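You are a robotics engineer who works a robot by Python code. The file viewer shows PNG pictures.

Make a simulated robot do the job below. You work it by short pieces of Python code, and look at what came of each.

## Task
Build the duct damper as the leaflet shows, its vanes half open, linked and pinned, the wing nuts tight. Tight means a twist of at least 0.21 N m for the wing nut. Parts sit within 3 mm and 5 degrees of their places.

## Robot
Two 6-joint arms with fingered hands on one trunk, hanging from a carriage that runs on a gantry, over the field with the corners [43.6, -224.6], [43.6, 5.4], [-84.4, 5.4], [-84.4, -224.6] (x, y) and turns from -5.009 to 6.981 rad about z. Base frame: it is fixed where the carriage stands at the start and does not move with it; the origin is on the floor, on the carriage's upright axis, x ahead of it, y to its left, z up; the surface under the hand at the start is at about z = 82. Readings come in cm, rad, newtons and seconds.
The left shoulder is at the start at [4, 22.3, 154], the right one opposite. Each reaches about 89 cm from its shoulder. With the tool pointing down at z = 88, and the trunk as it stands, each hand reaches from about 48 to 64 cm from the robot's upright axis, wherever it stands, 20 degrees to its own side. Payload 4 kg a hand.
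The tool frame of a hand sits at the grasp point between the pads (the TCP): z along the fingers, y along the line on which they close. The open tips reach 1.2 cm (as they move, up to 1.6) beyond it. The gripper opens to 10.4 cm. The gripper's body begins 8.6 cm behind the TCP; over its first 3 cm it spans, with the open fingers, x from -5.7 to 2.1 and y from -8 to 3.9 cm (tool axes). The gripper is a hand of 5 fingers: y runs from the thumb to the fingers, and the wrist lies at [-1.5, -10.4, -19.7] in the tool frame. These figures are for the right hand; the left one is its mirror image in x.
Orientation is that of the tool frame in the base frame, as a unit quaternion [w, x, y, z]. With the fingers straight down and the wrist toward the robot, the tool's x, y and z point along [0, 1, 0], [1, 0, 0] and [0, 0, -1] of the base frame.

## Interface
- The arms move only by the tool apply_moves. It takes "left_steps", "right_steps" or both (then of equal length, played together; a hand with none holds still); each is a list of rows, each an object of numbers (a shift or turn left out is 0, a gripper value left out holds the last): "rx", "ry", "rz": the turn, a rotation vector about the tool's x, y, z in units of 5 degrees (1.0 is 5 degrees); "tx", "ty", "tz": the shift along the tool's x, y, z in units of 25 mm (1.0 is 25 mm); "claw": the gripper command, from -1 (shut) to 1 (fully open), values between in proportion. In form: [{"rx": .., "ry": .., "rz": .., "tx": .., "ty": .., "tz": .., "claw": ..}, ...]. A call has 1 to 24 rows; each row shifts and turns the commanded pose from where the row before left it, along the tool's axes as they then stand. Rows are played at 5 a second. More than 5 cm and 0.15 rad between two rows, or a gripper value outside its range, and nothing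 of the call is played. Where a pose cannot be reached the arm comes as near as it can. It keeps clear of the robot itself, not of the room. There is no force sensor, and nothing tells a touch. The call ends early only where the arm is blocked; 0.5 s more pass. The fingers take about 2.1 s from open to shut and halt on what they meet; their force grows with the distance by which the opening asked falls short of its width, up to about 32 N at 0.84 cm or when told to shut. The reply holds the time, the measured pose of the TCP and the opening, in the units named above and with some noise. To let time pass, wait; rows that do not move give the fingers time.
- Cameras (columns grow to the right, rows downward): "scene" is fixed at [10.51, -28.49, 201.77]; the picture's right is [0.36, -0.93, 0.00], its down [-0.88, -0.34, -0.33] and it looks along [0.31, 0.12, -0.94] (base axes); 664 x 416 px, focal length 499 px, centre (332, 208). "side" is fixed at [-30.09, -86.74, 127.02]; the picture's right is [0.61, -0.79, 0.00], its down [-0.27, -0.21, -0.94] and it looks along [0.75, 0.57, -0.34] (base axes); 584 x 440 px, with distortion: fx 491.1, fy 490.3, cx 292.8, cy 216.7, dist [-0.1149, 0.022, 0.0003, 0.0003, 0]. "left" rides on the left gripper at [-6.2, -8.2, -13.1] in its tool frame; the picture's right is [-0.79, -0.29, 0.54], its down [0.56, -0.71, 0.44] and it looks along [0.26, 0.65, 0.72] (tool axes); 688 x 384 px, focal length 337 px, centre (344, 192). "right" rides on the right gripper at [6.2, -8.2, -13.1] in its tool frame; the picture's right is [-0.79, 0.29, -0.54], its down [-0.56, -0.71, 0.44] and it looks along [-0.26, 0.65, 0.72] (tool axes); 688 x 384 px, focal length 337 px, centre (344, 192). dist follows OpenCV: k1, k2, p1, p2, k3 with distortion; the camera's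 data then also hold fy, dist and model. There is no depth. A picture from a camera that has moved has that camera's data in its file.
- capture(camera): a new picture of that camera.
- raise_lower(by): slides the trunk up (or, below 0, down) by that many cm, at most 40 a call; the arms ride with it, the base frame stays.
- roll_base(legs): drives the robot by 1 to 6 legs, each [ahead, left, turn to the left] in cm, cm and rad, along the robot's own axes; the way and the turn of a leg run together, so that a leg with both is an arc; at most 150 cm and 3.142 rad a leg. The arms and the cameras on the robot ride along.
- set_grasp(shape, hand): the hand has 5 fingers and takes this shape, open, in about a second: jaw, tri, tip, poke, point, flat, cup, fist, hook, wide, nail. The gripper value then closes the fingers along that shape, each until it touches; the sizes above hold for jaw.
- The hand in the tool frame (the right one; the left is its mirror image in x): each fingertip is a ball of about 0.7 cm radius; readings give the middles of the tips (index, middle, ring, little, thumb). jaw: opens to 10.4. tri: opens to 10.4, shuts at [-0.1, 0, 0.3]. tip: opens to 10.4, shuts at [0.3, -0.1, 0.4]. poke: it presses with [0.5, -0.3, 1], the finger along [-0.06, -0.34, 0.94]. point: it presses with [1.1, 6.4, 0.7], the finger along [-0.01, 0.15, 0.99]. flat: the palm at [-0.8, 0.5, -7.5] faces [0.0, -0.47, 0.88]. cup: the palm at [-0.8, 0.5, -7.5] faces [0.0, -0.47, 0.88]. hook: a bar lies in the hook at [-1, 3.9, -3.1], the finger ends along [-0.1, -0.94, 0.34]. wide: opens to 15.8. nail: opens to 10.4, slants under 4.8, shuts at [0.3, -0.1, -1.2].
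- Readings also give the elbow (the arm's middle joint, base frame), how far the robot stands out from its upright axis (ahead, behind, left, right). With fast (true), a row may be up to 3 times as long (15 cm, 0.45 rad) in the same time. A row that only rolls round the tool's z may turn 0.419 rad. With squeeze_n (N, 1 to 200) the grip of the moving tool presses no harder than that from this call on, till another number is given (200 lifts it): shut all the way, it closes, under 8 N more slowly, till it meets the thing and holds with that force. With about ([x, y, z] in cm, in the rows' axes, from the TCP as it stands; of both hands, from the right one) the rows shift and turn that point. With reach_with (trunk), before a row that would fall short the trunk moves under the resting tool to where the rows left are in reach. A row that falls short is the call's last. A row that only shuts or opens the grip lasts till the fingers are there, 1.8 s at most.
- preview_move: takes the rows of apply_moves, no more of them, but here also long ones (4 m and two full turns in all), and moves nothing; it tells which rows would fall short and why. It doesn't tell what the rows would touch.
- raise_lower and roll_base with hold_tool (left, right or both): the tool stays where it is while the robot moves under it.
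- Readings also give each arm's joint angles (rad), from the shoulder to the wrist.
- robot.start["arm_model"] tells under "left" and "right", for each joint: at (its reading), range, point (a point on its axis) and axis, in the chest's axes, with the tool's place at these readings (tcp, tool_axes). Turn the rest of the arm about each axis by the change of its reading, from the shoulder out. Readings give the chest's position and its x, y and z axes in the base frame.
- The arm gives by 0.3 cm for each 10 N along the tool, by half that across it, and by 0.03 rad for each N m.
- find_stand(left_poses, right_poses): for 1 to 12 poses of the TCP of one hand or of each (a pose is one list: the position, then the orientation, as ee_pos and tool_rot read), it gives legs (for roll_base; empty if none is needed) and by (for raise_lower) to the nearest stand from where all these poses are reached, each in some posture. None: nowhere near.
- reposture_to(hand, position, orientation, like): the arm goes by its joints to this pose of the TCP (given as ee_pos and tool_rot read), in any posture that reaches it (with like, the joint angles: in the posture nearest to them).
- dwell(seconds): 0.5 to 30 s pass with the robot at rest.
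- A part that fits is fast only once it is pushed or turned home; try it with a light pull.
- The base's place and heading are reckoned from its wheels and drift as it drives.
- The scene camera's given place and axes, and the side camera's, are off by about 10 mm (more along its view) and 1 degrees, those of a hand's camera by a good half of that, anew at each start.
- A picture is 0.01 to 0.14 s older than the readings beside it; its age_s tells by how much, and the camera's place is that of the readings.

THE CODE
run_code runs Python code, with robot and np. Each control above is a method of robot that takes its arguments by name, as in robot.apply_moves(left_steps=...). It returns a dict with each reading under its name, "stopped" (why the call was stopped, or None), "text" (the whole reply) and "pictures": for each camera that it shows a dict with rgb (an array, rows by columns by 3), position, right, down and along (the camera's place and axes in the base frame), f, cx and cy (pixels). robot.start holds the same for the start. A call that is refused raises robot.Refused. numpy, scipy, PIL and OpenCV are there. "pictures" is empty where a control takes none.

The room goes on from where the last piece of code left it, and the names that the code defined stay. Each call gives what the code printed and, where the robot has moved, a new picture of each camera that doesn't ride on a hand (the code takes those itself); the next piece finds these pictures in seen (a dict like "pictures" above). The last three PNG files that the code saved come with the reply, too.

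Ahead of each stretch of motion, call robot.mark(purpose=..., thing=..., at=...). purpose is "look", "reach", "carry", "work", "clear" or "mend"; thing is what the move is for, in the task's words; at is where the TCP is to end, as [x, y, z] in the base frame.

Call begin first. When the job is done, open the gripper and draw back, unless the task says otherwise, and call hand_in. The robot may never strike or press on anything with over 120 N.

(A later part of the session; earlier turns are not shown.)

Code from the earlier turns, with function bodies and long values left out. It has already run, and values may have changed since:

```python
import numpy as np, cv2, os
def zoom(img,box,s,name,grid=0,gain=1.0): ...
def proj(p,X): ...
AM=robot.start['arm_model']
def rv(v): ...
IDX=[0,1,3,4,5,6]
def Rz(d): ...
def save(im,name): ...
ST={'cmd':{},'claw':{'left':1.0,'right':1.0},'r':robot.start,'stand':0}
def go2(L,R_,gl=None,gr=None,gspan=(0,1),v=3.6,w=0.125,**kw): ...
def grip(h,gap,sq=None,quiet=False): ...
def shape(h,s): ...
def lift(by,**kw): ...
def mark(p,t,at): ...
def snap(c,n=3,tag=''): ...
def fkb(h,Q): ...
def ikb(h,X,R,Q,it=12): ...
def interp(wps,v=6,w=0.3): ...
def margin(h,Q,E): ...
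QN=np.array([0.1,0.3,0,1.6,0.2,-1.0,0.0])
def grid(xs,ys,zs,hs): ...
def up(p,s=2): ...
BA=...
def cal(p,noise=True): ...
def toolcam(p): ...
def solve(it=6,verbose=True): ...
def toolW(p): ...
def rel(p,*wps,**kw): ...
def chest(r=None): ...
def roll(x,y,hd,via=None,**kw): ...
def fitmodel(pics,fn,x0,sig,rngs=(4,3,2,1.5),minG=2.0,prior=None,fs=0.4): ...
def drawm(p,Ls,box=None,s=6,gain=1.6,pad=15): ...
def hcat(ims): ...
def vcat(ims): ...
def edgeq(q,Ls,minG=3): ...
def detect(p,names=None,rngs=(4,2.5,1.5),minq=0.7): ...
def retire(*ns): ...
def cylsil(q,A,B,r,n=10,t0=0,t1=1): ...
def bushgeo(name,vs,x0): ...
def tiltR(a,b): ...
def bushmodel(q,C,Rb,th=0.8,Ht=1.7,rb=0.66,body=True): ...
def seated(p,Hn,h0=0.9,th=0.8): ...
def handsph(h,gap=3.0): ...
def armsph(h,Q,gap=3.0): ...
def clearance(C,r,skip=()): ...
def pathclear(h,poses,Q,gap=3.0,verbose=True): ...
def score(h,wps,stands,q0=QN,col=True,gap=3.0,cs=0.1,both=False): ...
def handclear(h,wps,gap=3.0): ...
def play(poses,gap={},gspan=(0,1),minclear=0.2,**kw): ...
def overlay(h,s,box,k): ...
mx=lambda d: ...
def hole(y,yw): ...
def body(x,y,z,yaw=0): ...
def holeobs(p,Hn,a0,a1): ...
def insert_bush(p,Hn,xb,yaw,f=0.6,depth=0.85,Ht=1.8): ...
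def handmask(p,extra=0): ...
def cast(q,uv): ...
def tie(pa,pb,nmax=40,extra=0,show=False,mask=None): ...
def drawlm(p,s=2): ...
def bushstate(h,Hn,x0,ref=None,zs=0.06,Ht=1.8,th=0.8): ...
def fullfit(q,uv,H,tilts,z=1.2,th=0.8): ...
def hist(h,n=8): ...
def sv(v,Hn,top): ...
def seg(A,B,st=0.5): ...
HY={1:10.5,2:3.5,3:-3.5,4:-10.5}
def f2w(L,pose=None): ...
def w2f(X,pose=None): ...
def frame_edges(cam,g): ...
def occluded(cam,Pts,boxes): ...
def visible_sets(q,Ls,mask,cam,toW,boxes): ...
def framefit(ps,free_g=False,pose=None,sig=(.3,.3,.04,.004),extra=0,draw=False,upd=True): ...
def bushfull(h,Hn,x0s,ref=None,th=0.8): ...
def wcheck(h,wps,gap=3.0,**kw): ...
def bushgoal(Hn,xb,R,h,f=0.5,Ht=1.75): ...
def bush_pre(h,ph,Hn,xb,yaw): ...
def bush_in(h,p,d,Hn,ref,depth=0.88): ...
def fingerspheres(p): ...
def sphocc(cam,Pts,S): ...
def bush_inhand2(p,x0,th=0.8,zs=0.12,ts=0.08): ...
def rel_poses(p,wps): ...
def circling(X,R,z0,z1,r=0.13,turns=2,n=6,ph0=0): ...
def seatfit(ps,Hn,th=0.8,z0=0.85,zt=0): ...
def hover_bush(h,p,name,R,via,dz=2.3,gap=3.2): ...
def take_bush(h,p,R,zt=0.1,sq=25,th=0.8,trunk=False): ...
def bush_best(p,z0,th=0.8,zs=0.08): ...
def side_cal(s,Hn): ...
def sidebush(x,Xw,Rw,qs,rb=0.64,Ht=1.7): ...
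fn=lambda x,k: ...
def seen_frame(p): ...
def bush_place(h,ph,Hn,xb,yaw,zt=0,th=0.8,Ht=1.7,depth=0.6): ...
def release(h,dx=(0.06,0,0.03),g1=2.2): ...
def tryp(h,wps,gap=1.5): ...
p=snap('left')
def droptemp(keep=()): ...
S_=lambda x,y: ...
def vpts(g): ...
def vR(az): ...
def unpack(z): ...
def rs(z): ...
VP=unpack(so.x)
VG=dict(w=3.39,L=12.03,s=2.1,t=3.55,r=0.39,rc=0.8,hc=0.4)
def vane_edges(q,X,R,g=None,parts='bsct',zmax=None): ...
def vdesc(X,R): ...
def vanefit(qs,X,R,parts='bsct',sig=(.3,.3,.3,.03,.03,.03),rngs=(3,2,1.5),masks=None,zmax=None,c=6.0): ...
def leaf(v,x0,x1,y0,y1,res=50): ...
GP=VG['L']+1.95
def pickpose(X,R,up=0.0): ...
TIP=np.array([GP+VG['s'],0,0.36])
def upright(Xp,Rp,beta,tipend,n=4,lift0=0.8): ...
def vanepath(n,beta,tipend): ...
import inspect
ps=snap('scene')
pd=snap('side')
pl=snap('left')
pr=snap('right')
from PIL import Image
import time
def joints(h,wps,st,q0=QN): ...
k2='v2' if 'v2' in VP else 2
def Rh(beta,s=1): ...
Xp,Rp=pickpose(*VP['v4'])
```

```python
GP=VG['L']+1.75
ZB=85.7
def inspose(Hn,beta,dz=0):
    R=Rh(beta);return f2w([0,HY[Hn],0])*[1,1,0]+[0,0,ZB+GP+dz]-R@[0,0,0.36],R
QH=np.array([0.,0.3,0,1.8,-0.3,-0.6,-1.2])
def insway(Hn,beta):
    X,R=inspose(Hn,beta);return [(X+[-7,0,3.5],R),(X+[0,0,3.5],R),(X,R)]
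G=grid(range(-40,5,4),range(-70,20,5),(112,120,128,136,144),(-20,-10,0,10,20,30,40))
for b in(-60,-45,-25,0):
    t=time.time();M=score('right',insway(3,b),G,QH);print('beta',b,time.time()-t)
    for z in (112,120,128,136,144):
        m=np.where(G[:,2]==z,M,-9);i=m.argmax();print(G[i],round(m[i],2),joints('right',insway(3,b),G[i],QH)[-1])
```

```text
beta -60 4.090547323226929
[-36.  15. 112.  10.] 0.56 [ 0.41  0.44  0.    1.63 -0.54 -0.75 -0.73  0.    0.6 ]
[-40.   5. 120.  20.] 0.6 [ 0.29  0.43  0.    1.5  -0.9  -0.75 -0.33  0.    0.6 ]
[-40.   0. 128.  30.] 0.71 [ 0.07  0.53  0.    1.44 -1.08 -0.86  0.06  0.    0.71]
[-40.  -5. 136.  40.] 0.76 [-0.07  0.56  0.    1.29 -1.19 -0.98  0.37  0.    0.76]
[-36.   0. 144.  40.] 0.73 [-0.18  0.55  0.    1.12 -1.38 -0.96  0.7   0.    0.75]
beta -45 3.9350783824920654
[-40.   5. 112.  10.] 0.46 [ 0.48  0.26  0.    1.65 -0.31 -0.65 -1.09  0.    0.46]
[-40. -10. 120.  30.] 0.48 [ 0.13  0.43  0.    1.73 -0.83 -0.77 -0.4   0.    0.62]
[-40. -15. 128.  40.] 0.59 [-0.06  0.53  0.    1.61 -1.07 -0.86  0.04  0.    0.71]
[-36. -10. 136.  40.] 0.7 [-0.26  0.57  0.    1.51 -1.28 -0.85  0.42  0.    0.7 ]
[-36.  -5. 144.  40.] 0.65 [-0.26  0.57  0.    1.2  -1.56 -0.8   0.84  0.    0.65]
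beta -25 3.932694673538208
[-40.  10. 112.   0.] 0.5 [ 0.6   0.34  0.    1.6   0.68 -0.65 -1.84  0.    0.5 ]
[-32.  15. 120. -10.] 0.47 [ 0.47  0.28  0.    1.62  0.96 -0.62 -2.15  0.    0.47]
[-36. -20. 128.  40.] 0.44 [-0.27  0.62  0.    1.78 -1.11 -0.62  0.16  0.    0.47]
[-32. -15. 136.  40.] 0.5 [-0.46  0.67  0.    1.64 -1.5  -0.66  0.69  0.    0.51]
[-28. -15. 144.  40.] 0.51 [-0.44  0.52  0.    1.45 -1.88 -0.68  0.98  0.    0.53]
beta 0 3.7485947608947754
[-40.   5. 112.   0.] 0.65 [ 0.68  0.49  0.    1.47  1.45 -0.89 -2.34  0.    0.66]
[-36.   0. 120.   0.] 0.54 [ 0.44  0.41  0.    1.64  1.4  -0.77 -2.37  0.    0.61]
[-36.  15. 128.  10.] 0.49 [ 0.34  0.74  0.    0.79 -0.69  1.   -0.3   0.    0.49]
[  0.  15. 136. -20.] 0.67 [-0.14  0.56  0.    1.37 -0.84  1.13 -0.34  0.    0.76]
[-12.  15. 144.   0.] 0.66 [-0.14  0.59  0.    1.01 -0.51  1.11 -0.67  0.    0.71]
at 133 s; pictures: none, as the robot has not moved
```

```python
GP=VG['L']+1.6;TIP=np.array([GP+VG['s'],0,0.36])
for n,te in (('v2',[26,-57,88]),('v3',[30,-57,88]),('v4',[30,-54,88]),('v1',[54,-50,89])):
    c=np.array(te)
    G=np.array([(c[0]+dx,c[1]+dy,z,a) for dx in range(-76,-30,5) for dy in range(-30,40,5) for z in(130,138,146) for a in(20,30,40,50,60,70)],float)
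    for b in(-60,-45,-30,-15):
        wp=vanepath(n,b,te);M=score('right',wp,G);i=M.argmax()
        print(n,b,G[i],round(M[i],2),handclear('right',wp,2.0), 'h40:',[ (G[j].tolist(),round(M[j],2)) for j in [np.where(G[:,3]==40,M,-9).argmax()]])
```

```text
v2 -60 [-40. -87. 130.  70.] 0.34 (1.49, 6, 0, 'table') h40: [([-40.0, -52.0, 130.0, 40.0], np.float64(0.25))]
v2 -45 [-40. -87. 130.  70.] 0.35 (1.49, 6, 0, 'table') h40: [([-40.0, -52.0, 130.0, 40.0], np.float64(0.33))]
v2 -30 [-35. -52. 138.  40.] 0.4 (1.49, 6, 0, 'table') h40: [([-35.0, -52.0, 138.0, 40.0], np.float64(0.4))]
v2 -15 [-40. -87. 130.  70.] 0.48 (1.49, 6, 0, 'table') h40: [([-40.0, -52.0, 130.0, 40.0], np.float64(0.31))]
v3 -60 [-36. -22. 130.  20.] 0.64 (-0.79, 6, 10, 'block') h40: [([-46.0, -42.0, 130.0, 40.0], np.float64(0.58))]
v3 -45 [-41. -42. 138.  40.] 0.64 (-0.79, 6, 10, 'block') h40: [([-41.0, -42.0, 138.0, 40.0], np.float64(0.64))]
v3 -30 [-36. -57. 146.  60.] 0.62 (-0.79, 6, 10, 'block') h40: [([-31.0, -42.0, 146.0, 40.0], np.float64(0.58))]
v3 -15 [-36. -62. 146.  60.] 0.63 (-0.79, 6, 10, 'block') h40: [([-36.0, -42.0, 138.0, 40.0], np.float64(0.51))]
v4 -60 [-41. -34. 138.  40.] 0.63 (0.41, 6, 26, 'block') h40: [([-41.0, -34.0, 138.0, 40.0], np.float64(0.63))]
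v4 -45 [-36. -39. 146.  50.] 0.64 (0.41, 6, 26, 'block') h40: [([-41.0, -34.0, 138.0, 40.0], np.float64(0.64))]
v4 -30 [-36. -44. 146.  50.] 0.67 (0.41, 6, 26, 'block') h40: [([-41.0, -34.0, 138.0, 40.0], np.float64(0.59))]
v4 -15 [-36. -59. 146.  60.] 0.58 (0.41, 6, 26, 'block') h40: [([-36.0, -39.0, 138.0, 40.0], np.float64(0.51))]
v1 -60 [ -2. -30. 130.  20.] -0.01 (-0.29, 27, 33, 'postR') h40: [([3.0, -45.0, 130.0, 40.0], np.float64(-0.17))]
v1 -45 [ 18. -15. 146.  20.] 0.18 (0.83, 6, 9, 'board') h40: [([-7.0, -20.0, 146.0, 40.0], np.float64(0.14))]
v1 -30 [ -2. -20. 146.  30.] 0.44 (0.83, 6, 9, 'board') h40: [([-7.0, -30.0, 146.0, 40.0], np.float64(0.37))]
v1 -15 [-17. -55. 138.  60.] 0.5 (0.83, 6, 9, 'board') h40: [([-12.0, -35.0, 138.0, 40.0], np.float64(0.47))]
at 133 s; pictures: none, as the robot has not moved
```

```python
def losclear(h,st,q,pts):
    C,r=armsph(h,q[None],2.0);X,R,Pn,Ax=fkb(h,q[None]);sh,el=Pn[0,1],Pn[0,2]
    C=np.vstack([C[0][len(handsph(h)):],[sh+(el-sh)*t for t in(0,.25)]]);r=np.r_[r[len(handsph(h)):],7,6];C=C@Rz(st[3]).T+st[:3];cam=cal(pd)['position'];m=99
    for P_ in pts:
        d=P_-cam;L=np.linalg.norm(d);d/=L;t=np.clip((C-cam)@d,0,L);m=min(m,(np.linalg.norm(cam+t[:,None]*d-C,axis=1)-r).min())
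    return m
for n,te,b in (('v2',[26,-57,88],-30),('v2',[26,-57,88],-40),('v3',[30,-57,88],-40),('v4',[30,-54,88],-40),('v1',[54,-52,89],-15)):
    c=np.array(te)
    G=np.array([(c[0]+dx,c[1]+dy,z,a) for dx in range(-76,-40,3) for dy in range(-15,30,3) for z in(138,143.8) for a in(40,50)],float)
    wp=vanepath(n,b,te);M=score('right',wp,G)
    print(n,b,[(G[j].tolist(),round(float(M[j]),2)) for z in(138,143.8) for a in(40,50) for j in [np.where((G[:,3]==a)&(G[:,2]==z),M,-9).argmax()]])
for Hn,b in((4,-40),(3,-40),(2,-40),(2,-30),(1,-10),(1,0),(1,10)):
    y=f2w([0,HY[Hn],0])[1];G=np.array([(35+dx,y+dy,z,a) for dx in range(-76,-40,3) for dy in range(-45,30,3) for z in(138,143.8) for a in((40,50) if Hn>1 else (60,75,90))],float)
    wp=insway(Hn,b);M=score('right',wp,G,QH);out=[]
    for z in(138,143.8):
        for a in sorted(set(G[:,3])):
            j=np.where((G[:,3]==a)&(G[:,2]==z),M,-9).argmax();q=joints('right',wp,G[j],QH)[-1,:7];out.append((G[j].round(0).tolist(),round(float(M[j]),2),round(losclear('right',G[j],q,[f2w([0,HY[Hn],z_]) for z_ in(1,8,14)]))))
    print(Hn,b,handclear('right',wp,2.5),out)
```

```text
v2 -30 [([-35.0, -51.0, 138.0, 40.0], 0.35), ([-38.0, -60.0, 138.0, 50.0], 0.39), ([-32.0, -54.0, 143.8, 40.0], 0.32), ([-32.0, -60.0, 143.8, 50.0], 0.31)]
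v2 -40 [([-35.0, -51.0, 138.0, 40.0], 0.33), ([-38.0, -60.0, 138.0, 50.0], 0.34), ([-32.0, -51.0, 143.8, 40.0], 0.29), ([-32.0, -57.0, 143.8, 50.0], 0.27)]
v3 -40 [([-40.0, -42.0, 138.0, 40.0], 0.63), ([-43.0, -54.0, 138.0, 50.0], 0.63), ([-31.0, -39.0, 143.8, 40.0], 0.6), ([-40.0, -51.0, 143.8, 50.0], 0.62)]
v4 -40 [([-40.0, -36.0, 138.0, 40.0], 0.64), ([-46.0, -42.0, 138.0, 50.0], 0.61), ([-34.0, -33.0, 143.8, 40.0], 0.66), ([-40.0, -42.0, 143.8, 50.0], 0.69)]
v1 -15 [([-7.0, -40.0, 138.0, 40.0], 0.48), ([-13.0, -49.0, 138.0, 50.0], 0.54), ([-1.0, -40.0, 143.8, 40.0], 0.44), ([-7.0, -52.0, 143.8, 50.0], 0.49)]
4 -40 (2.17, 8, 9, 'postR') [([-35.0, -19.0, 138.0, 40.0], 0.62, 10), ([-41.0, -28.0, 138.0, 50.0], 0.71, 7), ([-32.0, -19.0, 144.0, 40.0], 0.63, 10), ([-38.0, -25.0, 144.0, 50.0], 0.69, 8)]
3 -40 (8.95, 8, 33, 'table') [([-35.0, -12.0, 138.0, 40.0], 0.62, 12), ([-41.0, -21.0, 138.0, 50.0], 0.71, 10), ([-32.0, -12.0, 144.0, 40.0], 0.63, 11), ([-38.0, -18.0, 144.0, 50.0], 0.69, 11)]
2 -40 (3.19, 8, 21, 'postL') [([-35.0, -5.0, 138.0, 40.0], 0.62, 13), ([-41.0, -14.0, 138.0, 50.0], 0.71, 12), ([-32.0, -5.0, 144.0, 40.0], 0.63, 12), ([-38.0, -11.0, 144.0, 50.0], 0.69, 12)]
2 -30 (4.4, 8, 3, 'postL') [([-32.0, -8.0, 138.0, 40.0], 0.54, 9), ([-35.0, -17.0, 138.0, 50.0], 0.65, 6), ([-29.0, -8.0, 144.0, 40.0], 0.56, 9), ([-35.0, -14.0, 144.0, 50.0], 0.63, 9)]
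1 -10 (-0.16, 8, 1, 'postL') [([-35.0, -22.0, 138.0, 60.0], 0.56, -3), ([-35.0, -37.0, 138.0, 75.0], 0.71, -6), ([-35.0, -55.0, 138.0, 90.0], 0.74, -4), ([-32.0, -22.0, 144.0, 60.0], 0.57, -1), ([-35.0, -34.0, 144.0, 75.0], 0.67, -3), ([-38.0, -49.0, 144.0, 90.0], 0.74, -3)]
1 0 (0.1, 8, 1, 'postL') [([-29.0, -25.0, 138.0, 60.0], 0.49, -5), ([-29.0, -40.0, 138.0, 75.0], 0.61, -2), ([-32.0, -55.0, 138.0, 90.0], 0.72, -1), ([-32.0, -22.0, 144.0, 60.0], 0.51, -3), ([-29.0, -37.0, 144.0, 75.0], 0.61, -3), ([-32.0, -52.0, 144.0, 90.0], 0.71, -2)]
1 10 (0.45, 8, 1, 'postL') [([-35.0, -25.0, 138.0, 60.0], 0.44, -4), ([-26.0, -40.0, 138.0, 75.0], 0.55, -3), ([-26.0, -55.0, 138.0, 90.0], 0.67, -4), ([-35.0, -22.0, 144.0, 60.0], 0.48, -3), ([-32.0, -37.0, 144.0, 75.0], 0.55, -3), ([-26.0, -52.0, 144.0, 90.0], 0.67, -3)]
at 133 s; pictures: none, as the robot has not moved
```

```python
def atstand(X,R,st):
    """reading-frame pose now that becomes world pose (X,R) once the robot stands at st=(x,y,heading)"""
    Xc,Rc=chest();a=np.degrees(np.arctan2(Rc[1,0],Rc[0,0]));D=Rz(a-st[2]);return Xc*[1,1,0]+D@(np.array(X,float)-[st[0],st[1],0]),D@R
st=(-32,-55.5,45);Xp,Rp=pickpose(*VP['v2'])
print(score('right',vanepath('v2',-35,[26,-57,88]),[(st[0],st[1],143.8,st[2])]))
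Xr,Rr=atstand(Xp+[0,0,11],Rp,st);print(Xr)
XL,RL=ST['cmd']['left']
mark('clear','black bush',XL+[-2,2,17])
go2([(XL+[0,0,10],RL),(XL+[-2,2,17],RL)],[(Xr,Rr)],gr=3.0)
mark('reach','vane',Xp+[0,0,11])
roll(*st)
p=snap('right');save(drawlm(p),'a.png')
```

```text
[0.3]
[  25.79 -112.21   94.92]
left max err 7.04 margins [0.27 0.85 0.18 2.56 1.04 1.72] min|q5| 0.65 max dq 0.55 end [-0.88  1.45  0.    2.34  0.13 -0.65  1.28]
Traceback (most recent call last):
  File "code102", line 9, in <module>
    go2([(XL+[0,0,10],RL),(XL+[-2,2,17],RL)],[(Xr,Rr)],gr=3.0)
    ~~~^^^^^^^^^^^^^^^^^^^^^^^^^^^^^^^^^^^^^^^^^^^^^^^^^^^^^^^
RuntimeError: not reachable by my model; nothing moved
at 133 s; pictures: none, as the robot has not moved
```

```python
mark('clear','black bush',XL+[9,-1,16.5])
go2([(XL+[1.5,0,8],RL),(XL+[9,-1,16.5],RL)],[(Xr,Rr)],gr=3.0)
print(ST['r']['left_joint angles'],ST['r']['right_joint angles'])
mark('reach','vane',Xp+[0,0,11])
roll(*st)
p=snap('right');save(drawlm(p),'a.png')
```

```text
left t=135.0 pos [ 43.33 -22.66 106.64] err [-0.11 -0.02  0.24] rot err(deg) [ 0.03 -0.27 -0.32] gap 3.36 
right t=135.0 pos [  25.79 -112.08   94.99] err [0.   0.13 0.07] rot err(deg) [ 0.17 -0.66 -0.24] gap 3.11 
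[-0.063, 0.611, 0.0, 2.098, 0.429, -1.276, 0.298] [0.117, 0.82, 0.0, 1.356, 1.37, -1.168, -1.107]
legs [[-22.56, 4.75, 0.96]] chest [-32.43 -55.7  144.02] 45.25 [-32.23, -55.69, 0.789] None
left t=138.1 pos [-27.5   5.5 106.4] err [-0.01 -0.13 -0.13] rot err(deg) [ 0.33 -0.04 -0.28] gap 3.36 
right t=138.1 pos [ 36.19 -59.49  94.95] err [-0.17  0.14 -0.09] rot err(deg) [ 0.43 -0.06 -0.42] gap 3.11
at 138 s; pictures: scene, side, a.png
```

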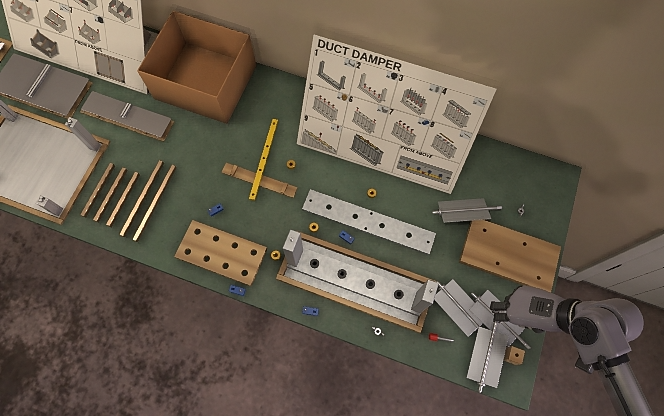

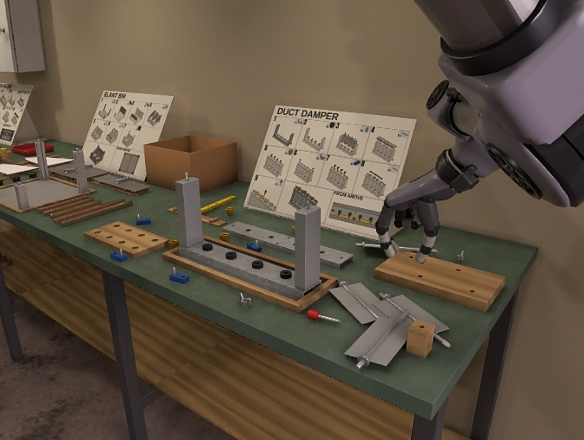

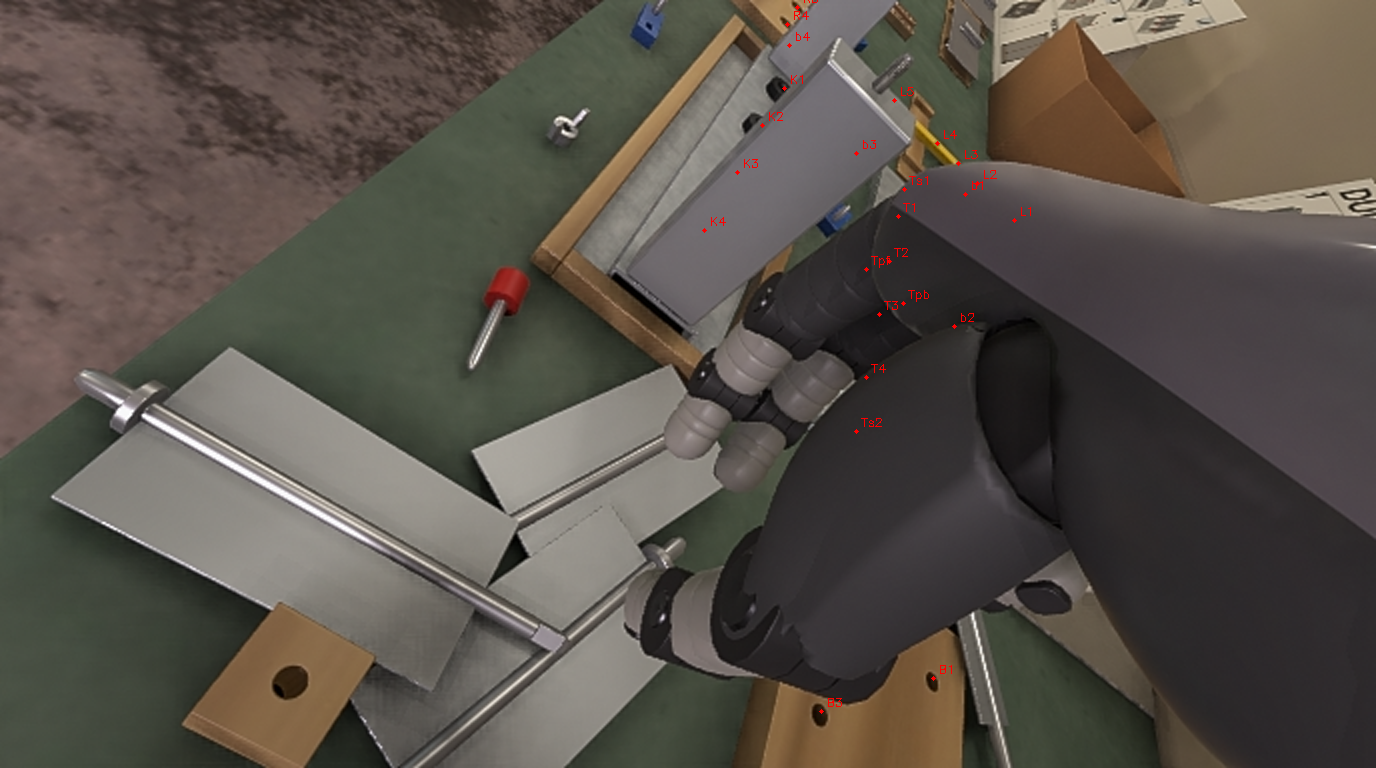

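```python
o=detect(p,['B1','B2','B3','B4'],rngs=(5,3,2,1.5));print(o);solve(3,1);print(BA['stand'][ST['stand']]);print(seen_frame(p))
q=cal(p);(Xv,Rv),ims=vanefit([q],*VP['v2'],masks=[handmask(p)],rngs=(5,3,2,1.5),sig=(.3,.3,.15,.03,.03,.03))
save(drawm(q,vane_edges(q,Xv,Rv),(20,160,330,384),4,1.2),'a.png')
save(hcat([zoom(p['rgb'],(240,290,310,340),10,None,10,1.2),zoom(p['rgb'],(25,170,105,230),10,None,10,1.2)]),'b.png')
```

```text
['B1', 'B3']
n 298 median px 0.08 view rms [0.05 0.04 0.04] [0.04 0.06 0.06]
outliers []
[-0.02  0.15  0.  ]
frame [ 35.27 -26.01  84.4 ] -0.06 deg sd [0.01 0.1  0.01] rms 0.26 q [np.float64(0.81)]
[ 35.27 -26.01  84.4   -0.  ]
az 1.5 el 2.5 roll -4.5 tip [ 21.13 -60.07  82.82] top [ 38.8  -59.62  83.61] sd [0.01 0.01 0.03] [0.27 0.45 0.14] rms 0.26 q [0.85]
at 138 s; pictures: a.png, b.png
```

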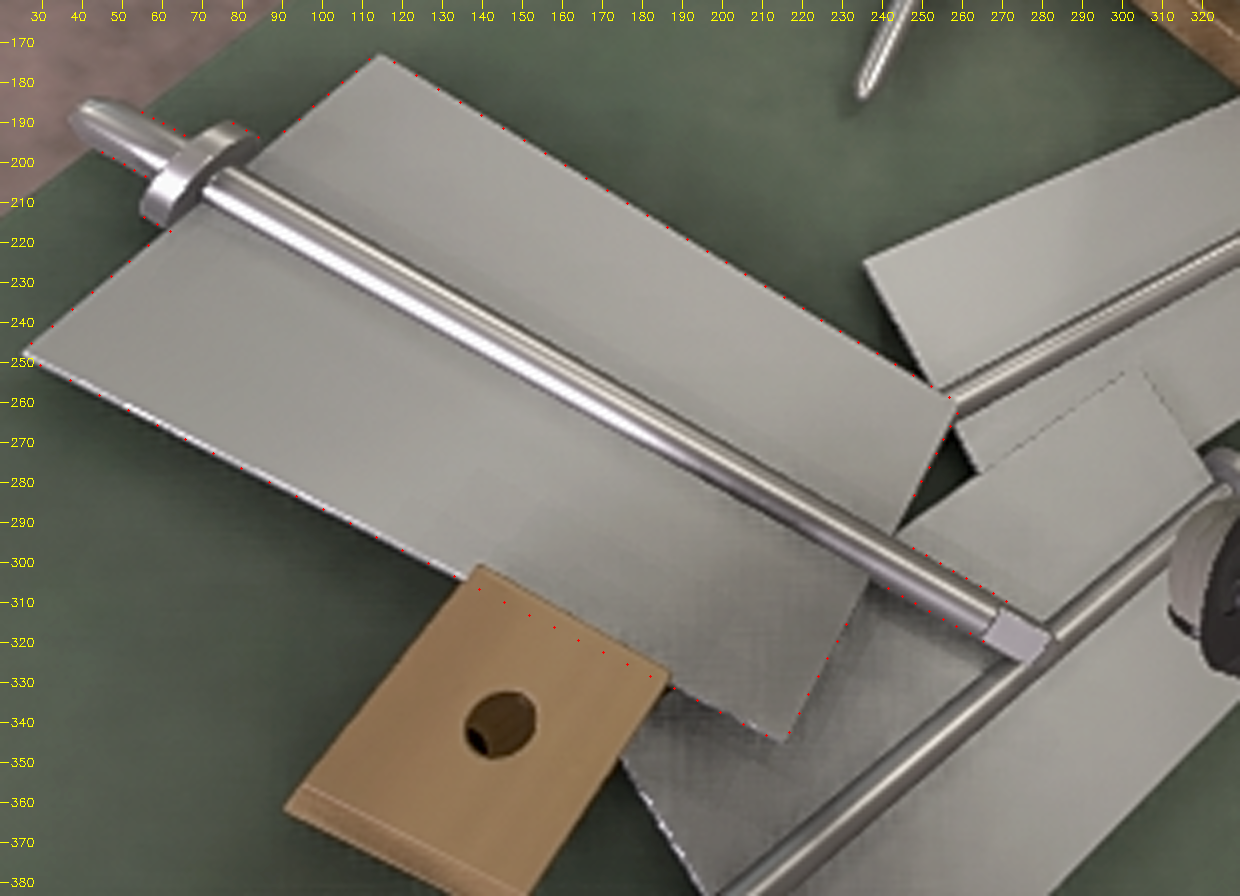

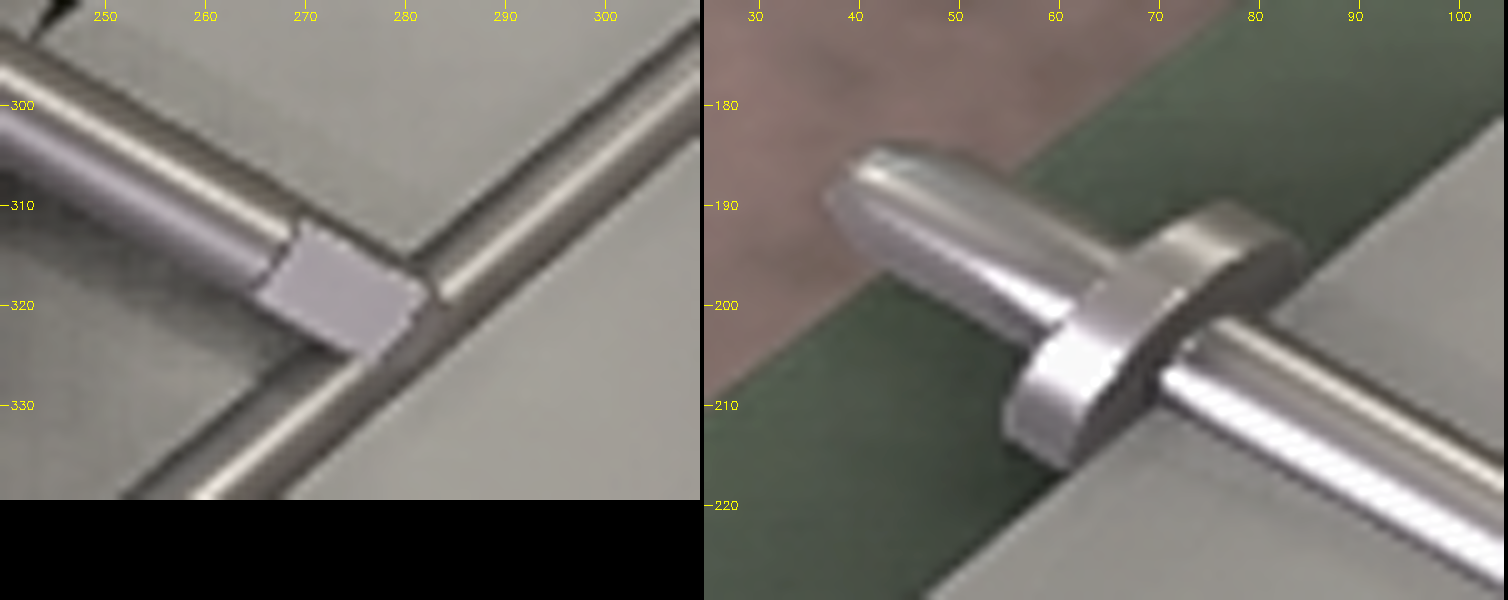

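```python
p0=p;Xp,Rp=pickpose(Xv,Rv,0.08);print(Xp)
mark('reach','vane',Xp)
rel(p,(Xp+[0,0,2.6],Rp),gap=2.5)
p=snap('right');print(detect(p,['B1','B2','B3','B4']),tie(p0,p));solve(2,1)
qs=[cal(p0),cal(p)];(Xv2,Rv2),ims=vanefit(qs,Xv,Rv,masks=[handmask(p0),handmask(p)],rngs=(5,3,2,1.5),sig=(.3,.3,.15,.03,.03,.03))
save(drawm(qs[1],vane_edges(qs[1],Xv2,Rv2),(0,0,688,384),2,1.2),'a.png');print(p['tips'])
```

```text
[ 36.79 -59.67  83.96]
right t=139.3 pos [ 36.83 -59.76  86.54] err [-0.13  0.16 -0.06] rot err(deg) [ 0.87 -0.1  -0.01] gap 2.57 
['B1', 'B3'] 8
n 316 median px 0.09 view rms [0.05 0.04 0.04] [0.04 0.06 0.06]
outliers [((97, 'f96_52_262'), [-4.4, 0.1]), ((97, 'f96_238_244'), [2.2, 1.8]), ((97, 'f96_249_253'), [1.9, 1.8])]
az 1.5 el 2.4 roll -4.8 tip [ 21.12 -60.08  82.89] top [ 38.79 -59.61  83.64] sd [0.01 0.01 0.02] [0.16 0.21 0.09] rms 0.28 q [0.85, 0.86]
[[ 0.72  2.07  0.47]
 [-1.    1.94  0.31]
 [-2.61 -0.63 -5.51]
 [-4.2  -1.   -6.17]
 [ 0.06 -2.1   0.28]]
at 139 s; pictures: scene, side, a.png
```

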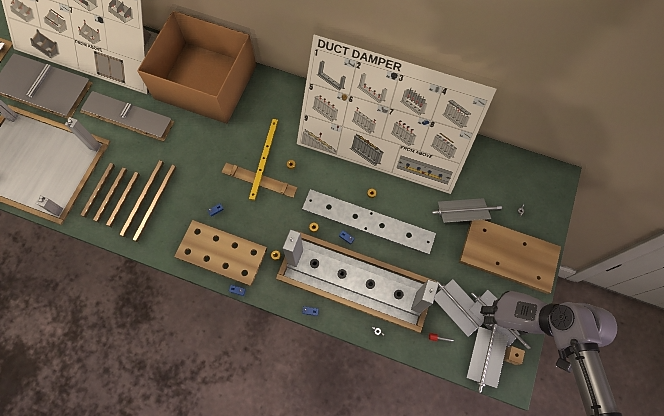

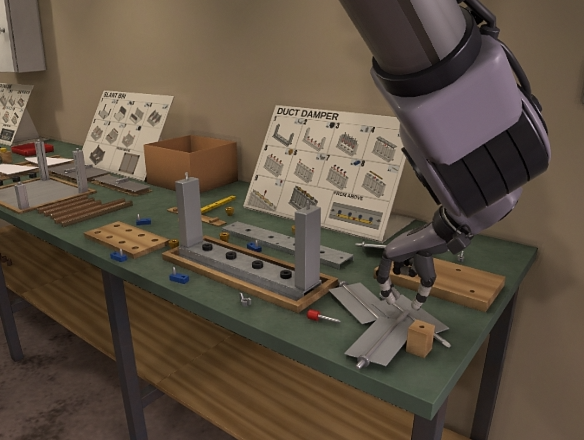

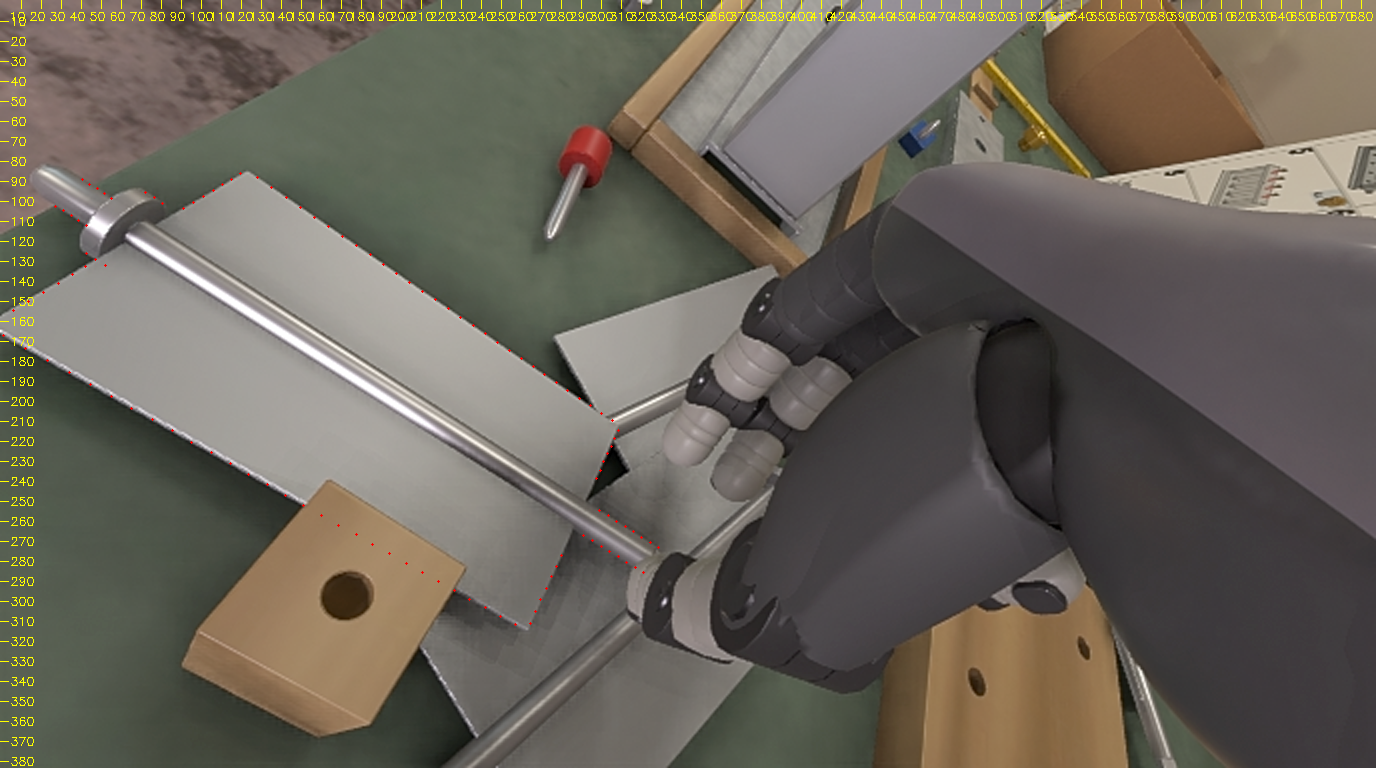

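```python
droptemp();solve(2,0)
Xv,Rv=Xv2,Rv2;VP['v2']=(Xv,Rv)
def vanepts():
    w,L,s=VG['w'],VG['L'],VG['s'];return np.array([[x,0,z] for x in(-w,-w/2,0,w/2,w) for z in np.linspace(0,L,9)]+[[0,0,-s],[0,0,-1]])
def vaneclear(poses,Xin,Rin,skip=()):
    P_=vanepts()@Rin.T+Xin;C=np.array([P_@R.T+X for X,R in interp(poses,1.5,0.06)]);D,names=clearance(C,np.zeros(len(P_)),skip);i=np.unravel_index(D.argmin(),D.shape)
    return round(float(D[i]),2),int(i[0]),int(i[1]),names[i[2]]
def inhand(p,Xin,Rin,sig=(.15,.15,.15,.05,.05,.05),rngs=(8,5,3,2,1.5),draw=True):
    tc=toolcam(p);m=handmask(p);keep=[]
    for Lr in vane_edges(tc,Xin,Rin):
        uv=proj(tc,Lr);ok=(uv[:,0]>4)&(uv[:,0]<683)&(uv[:,1]>4)&(uv[:,1]<379);ok&=~m[np.clip(uv[:,1],0,383).astype(int),np.clip(uv[:,0],0,687).astype(int)];keep.append(np.where(ok)[0] if ok.sum()>2 else None)
    C=Xin+Rin[:,2]*GP
    def pose(x): R2=rv(x[3:6])@Rin;return C+x[:3]-R2[:,2]*GP,R2
    fn=lambda x,k:[Lr[i] for Lr,i in zip(vane_edges(tc,*pose(x)),keep) if i is not None]
    x,sd,e=fitmodel([tc],fn,np.zeros(6),sig,rngs=rngs,minG=1.5);X2,R2=pose(x)
    print('in hand: grip pt',X2+R2[:,2]*GP,'tip',X2-R2[:,2]*VG['s'],'turned',np.degrees(x[3:]),'sd',sd[:3],'rms %.2f q %.2f'%(e,edgeq(tc,fn(x,0),2)))
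    return X2,R2,drawm(tc,fn(x,0),(0,0,420,340),3,1.2)
Xp,Rp=pickpose(Xv,Rv,0.1)
rel(p,(Xp,Rp),v=1.3,quiet=True)
r=grip('right',0,32);r=play({'right':[ST['cmd']['right']]*2});print(r['right_fingertips'])
g=snap('right');detect(g,['B1','B3']);solve(2,0);Xw,Rw=toolW(g);print('tool',Xw,Xp)
Xin,Rin,im=inhand(g,Rw.T@(Xv-Xw),Rw.T@Rv);print(vdesc(Xw+Rw@Xin,Rw@Rin));save(im,'a.png')
```

```text
right t=141.2 pos [ 36.76 -59.68  84.01] err [-0.27  0.31 -0.07] rot err(deg) [ 0.87 -0.26 -0.35] gap 1.29 
tips [[0.66, 1.2, 0.39], [-1.03, 1.37, 0.36], [-2.61, -0.63, -5.51], [-4.2, -1.0, -6.17], [-0.05, -1.39, 0.41]]
right t=142.3 pos [ 36.83 -59.81  84.37] err [-0.2   0.18  0.29] rot err(deg) [ 0.87 -0.15 -0.47] gap 0.03 
[[0.55, 0.31, 0.26], [-0.97, 0.63, 0.28], [-2.61, -0.73, -5.93], [-4.23, -0.98, -6.47], [-0.16, -0.24, 0.01]]
tool [ 36.94 -59.57  84.35] [ 36.78 -59.66  84.02]
in hand: grip pt [ 0.14 -0.06  0.85] tip [15.84 -0.32  0.78] turned [-9.46  0.28 -0.52] sd [0.01 0.03 0.05] rms 0.26 q 0.80
az 2.1 el 2.3 roll 4.6 tip [ 21.16 -60.19  82.87] top [ 38.84 -59.55  83.57]
at 142 s; pictures: scene, side, a.png
```

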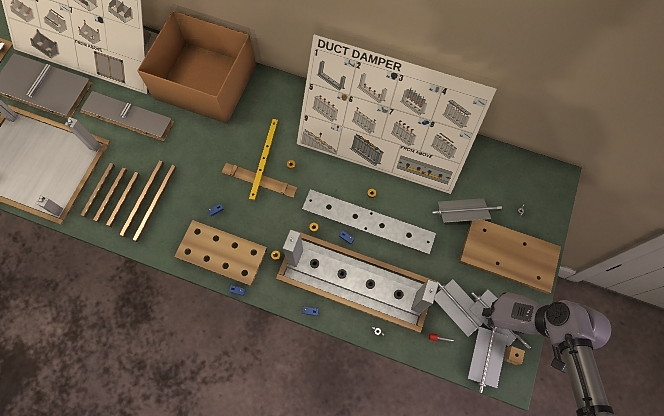

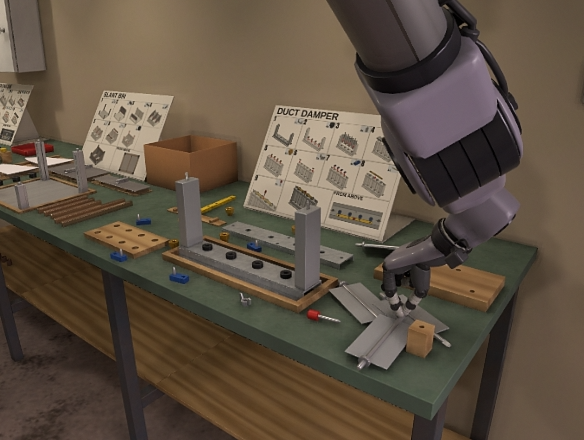

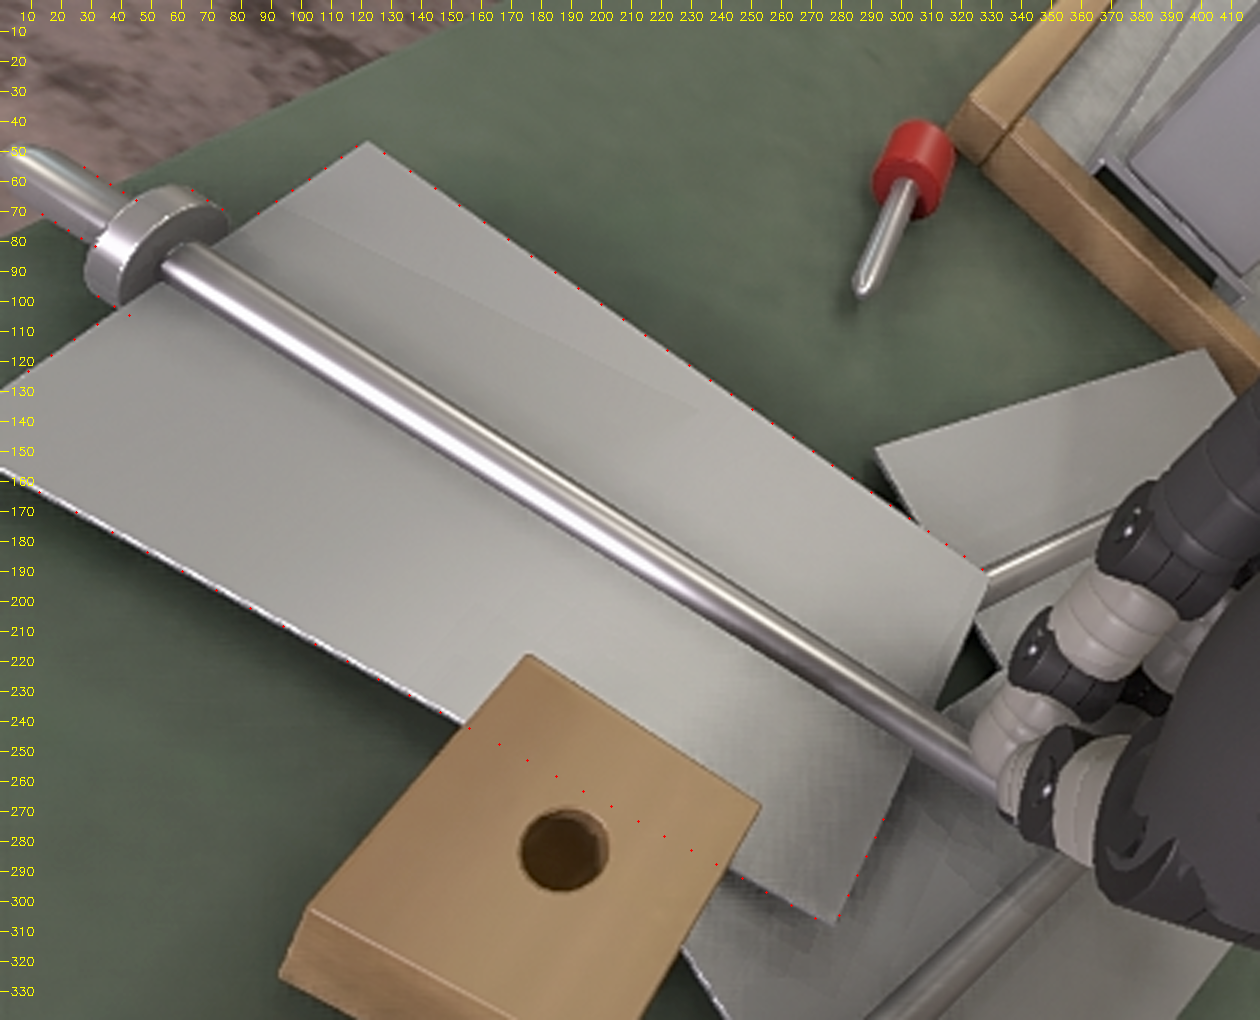

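```python
X,R=ST['cmd']['right'];mark('mend','vane',X+[-0.4,0,3])
play({'right':[(X+[0,0,1.0],R),(X+[-0.3,0,2.4],R),(X+[-0.4,0,3],R)]},gap={'right':2.0},gspan=(0.34,1),squeeze_n=8)
r=shape('right','nail');print(r['right_fingertips'],r['right_finger_gap'])
r=grip('right',2.0)
p=snap('right');save(up(p,2),'a.png');save(zoom(p['rgb'],(280,130,460,330),5,None,10,1.3),'b.png')
```

```text
right t=143.5 pos [ 36.3  -59.73  87.22] err [-0.33  0.26  0.14] rot err(deg) [ 0.41  0.07 -0.48] gap 2.01 
[[1.18, 5.79, 0.23], [-0.94, -0.32, -4.57], [-2.61, -0.72, -5.6], [-4.27, -0.91, -6.13], [0.03, -5.85, 0.21]] 9.65
right t=146.7 pos [ 36.32 -59.72  87.23] err [-0.31  0.27  0.15] rot err(deg) [ 0.41 -0.16 -0.36] gap 2.16 
tips [[0.68, 1.56, -1.25], [-1.03, -0.39, -4.78], [-2.61, -0.72, -5.6], [-4.27, -0.91, -6.13], [-0.01, -1.8, -1.33]]
at 147 s; pictures: scene, side, a.png, b.png
```

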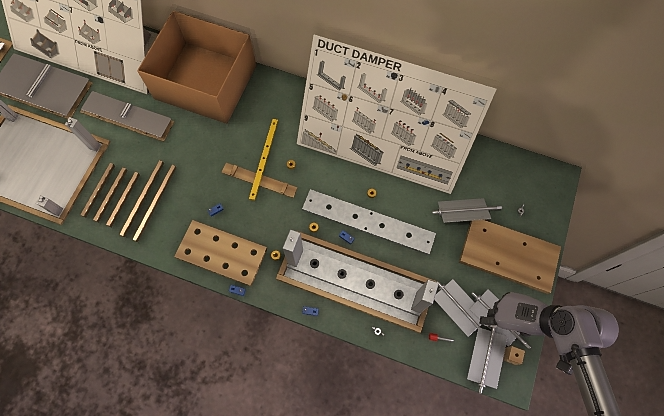

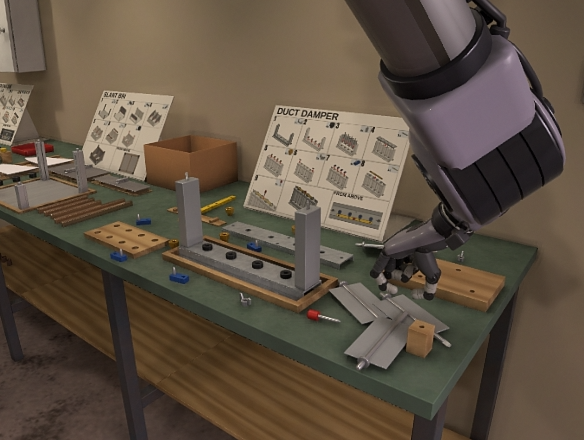

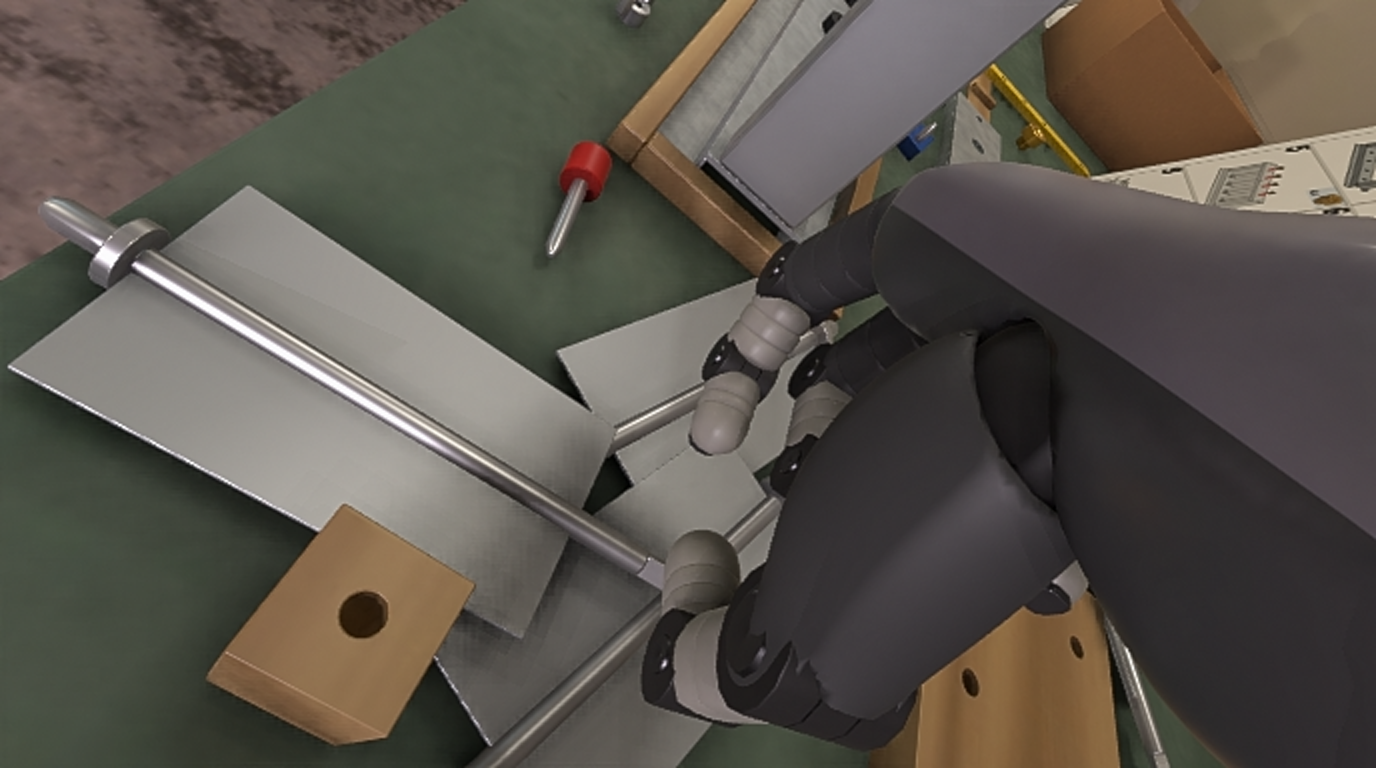

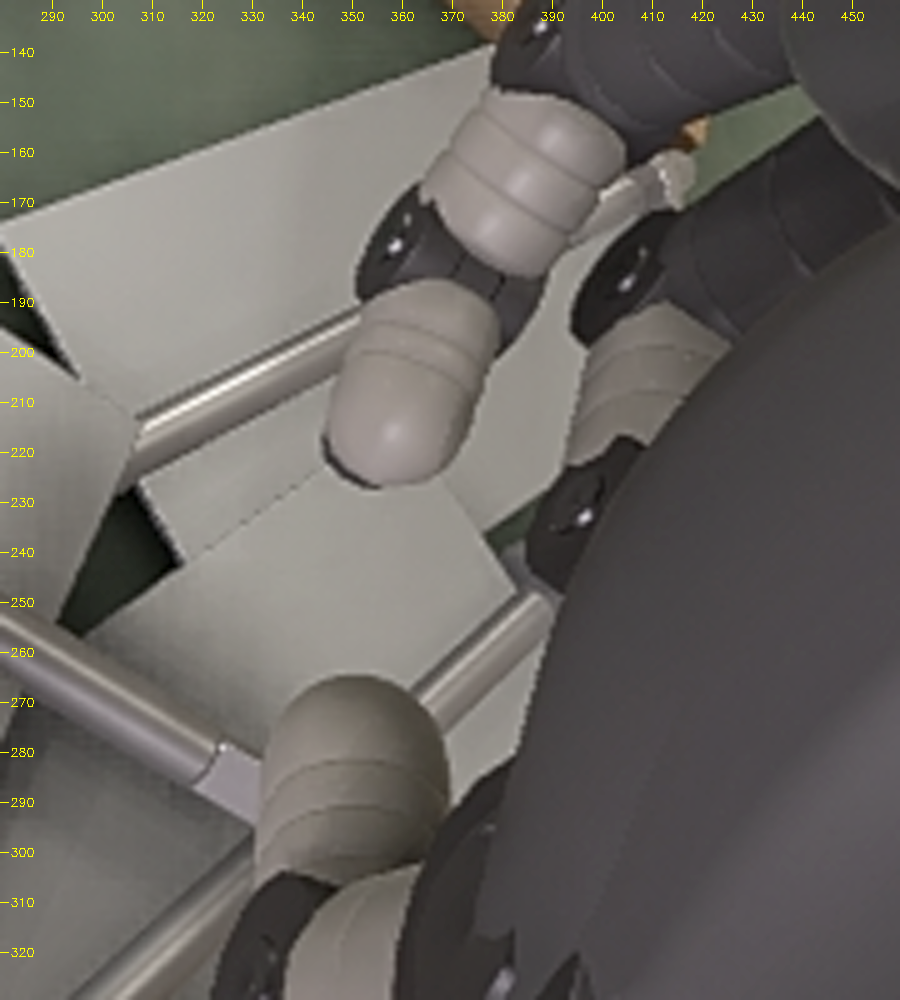

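```python
detect(p,['B1','B3']);solve(2,0)
(Xv,Rv),ims=vanefit([cal(p)],Xw+Rw@Xin,Rw@Rin,masks=[handmask(p)],rngs=(5,3,2,1.5),sig=(.2,.2,.1,.05,.02,.02))
GP=VG['L']+1.4;NP=np.array([0.33,-0.12,-1.27])
def pickpose(X,R,up=0.0):
    u=R[:,2];x=-u;y=np.cross([0,0,-1.],x);y/=np.linalg.norm(y);Rt=np.c_[x,y,np.cross(x,y)]
    return X+u*GP-Rt@(NP+[0,0,up]),Rt
TIP=NP+[GP+VG['s'],0,0.15]
def handsph(h,gap=3.0,_o=globals().setdefault('_handsph',handsph)):
    S=_o(h,gap)
    if ST['r'][h+'_shape']=='nail':
        g=gap/2+0.6;m=1 if h=='right' else -1
        S=S.copy();S[:11]=np.array([(0.65,g,-1.25,.7),(0.8,g+1.85,-1.8,.8),(0.9,g*.6+3.0,-4.0,.9),(1,g*.25+2.6,-6.3,1.0),(-1,-.3,-4.7,.7),(-1,1.3,-3.8,.8),(-1.1,3,-4.6,.9),(-1.2,2.8,-6.6,1),(0,-g-.1,-1.3,.75),(0,-g-2.0,-2.2,.95),(0.1,-g*.65-3.1,-4.6,1.25)])*[m,1,1,1]
    return S
Xp,Rp=pickpose(Xv,Rv,0.12);print(Xp,Xp+Rp@NP)
mark('reach','vane',Xp)
rel(p,(Xp+[0,0,1.2],Rp),Xp,v=1.5)
a=snap('right');print(a['tips'])
r=grip('right',0,5);r=play({'right':[ST['cmd']['right']]*2});print(r['right_fingertips'])
g=snap('right');detect(g,['B1','B3']);solve(2,0);Xw,Rw=toolW(g);print('tool',Xw,Xp)
Xin,Rin,im=inhand(g,Rw.T@(Xv-Xw),Rw.T@Rv);print(vdesc(Xw+Rw@Xin,Rw@Rin));save(im,'a.png');save(hcat([zoom(v['rgb'],(300,170,420,300),6,None,10,1.3) for v in(a,g)]),'b.png')
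```

```text
az 2.3 el 1.9 roll 1.2 tip [ 20.9  -60.2   82.93] top [ 38.58 -59.5   83.52] sd [0.01 0.01 0.02] [0.2  0.34 0.17] rms 0.25 q [0.9]
[ 36.74 -59.45  82.31] [ 36.37 -59.58  83.56]
right max err 0.15 margins [1.44 0.98 0.36 1.59 0.87 1.24] min|q5| 1.10 max dq 0.20 end [ 0.58  0.58  0.    0.39  1.24 -1.1  -1.76]
Traceback (most recent call last):
  File "code108", line 16, in <module>
    rel(p,(Xp+[0,0,1.2],Rp),Xp,v=1.5)
    ~~~^^^^^^^^^^^^^^^^^^^^^^^^^^^^^^
RuntimeError: not reachable by my model; nothing moved
at 147 s; pictures: none, as the robot has not moved
```

```python
d=Xp-toolW(p)[0];print(d)
rel(p,(Xp-[0,0,d[2]+1.0],Rp),v=1.5,quiet=True)
lift(float(d[2]+1.0))
a=snap('right');print(a['tips']);detect(a,['B1','B3']);solve(2,0);print(toolW(a)[0]-Xp)
(Xv,Rv),ims=vanefit([cal(a)],Xv,Rv,masks=[handmask(a)],rngs=(3,2,1.5),sig=(.2,.2,.1,.05,.02,.02))
Xw,Rw=toolW(a);print('shaft in tool',Rw.T@(Xv+Rv[:,2]*GP-Xw),Rw.T@Rv[:,2]);save(up(a,2),'a.png')
```

```text
[ 0.41  0.2  -4.88]
left t=148.5 pos [-27.64   5.45 102.73] err [-0.15 -0.18  0.09] rot err(deg) [ 0.33 -0.04 -0.28] gap 3.36 
right t=148.5 pos [ 36.89 -59.46  82.28] err [-0.15  0.33  0.08] rot err(deg) [ 0.78 -0.2  -0.43] gap 2.11 
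[[ 0.68  1.56 -1.25]
 [-1.03 -0.39 -4.78]
 [-2.61 -0.72 -5.6 ]
 [-4.27 -0.91 -6.13]
 [-0.01 -1.8  -1.33]]
[ 0.08  0.08 -0.09]
az 2.4 el 1.4 roll 0.5 tip [ 21.02 -60.19  83.07] top [ 38.7  -59.45  83.5 ] sd [0.04 0.03 0.05] [0.35 0.24 0.19] rms 0.25 q [0.87]
shaft in tool [ 0.28 -0.16 -1.25] [-1.    0.    0.01]
at 148 s; pictures: scene, side, a.png
```

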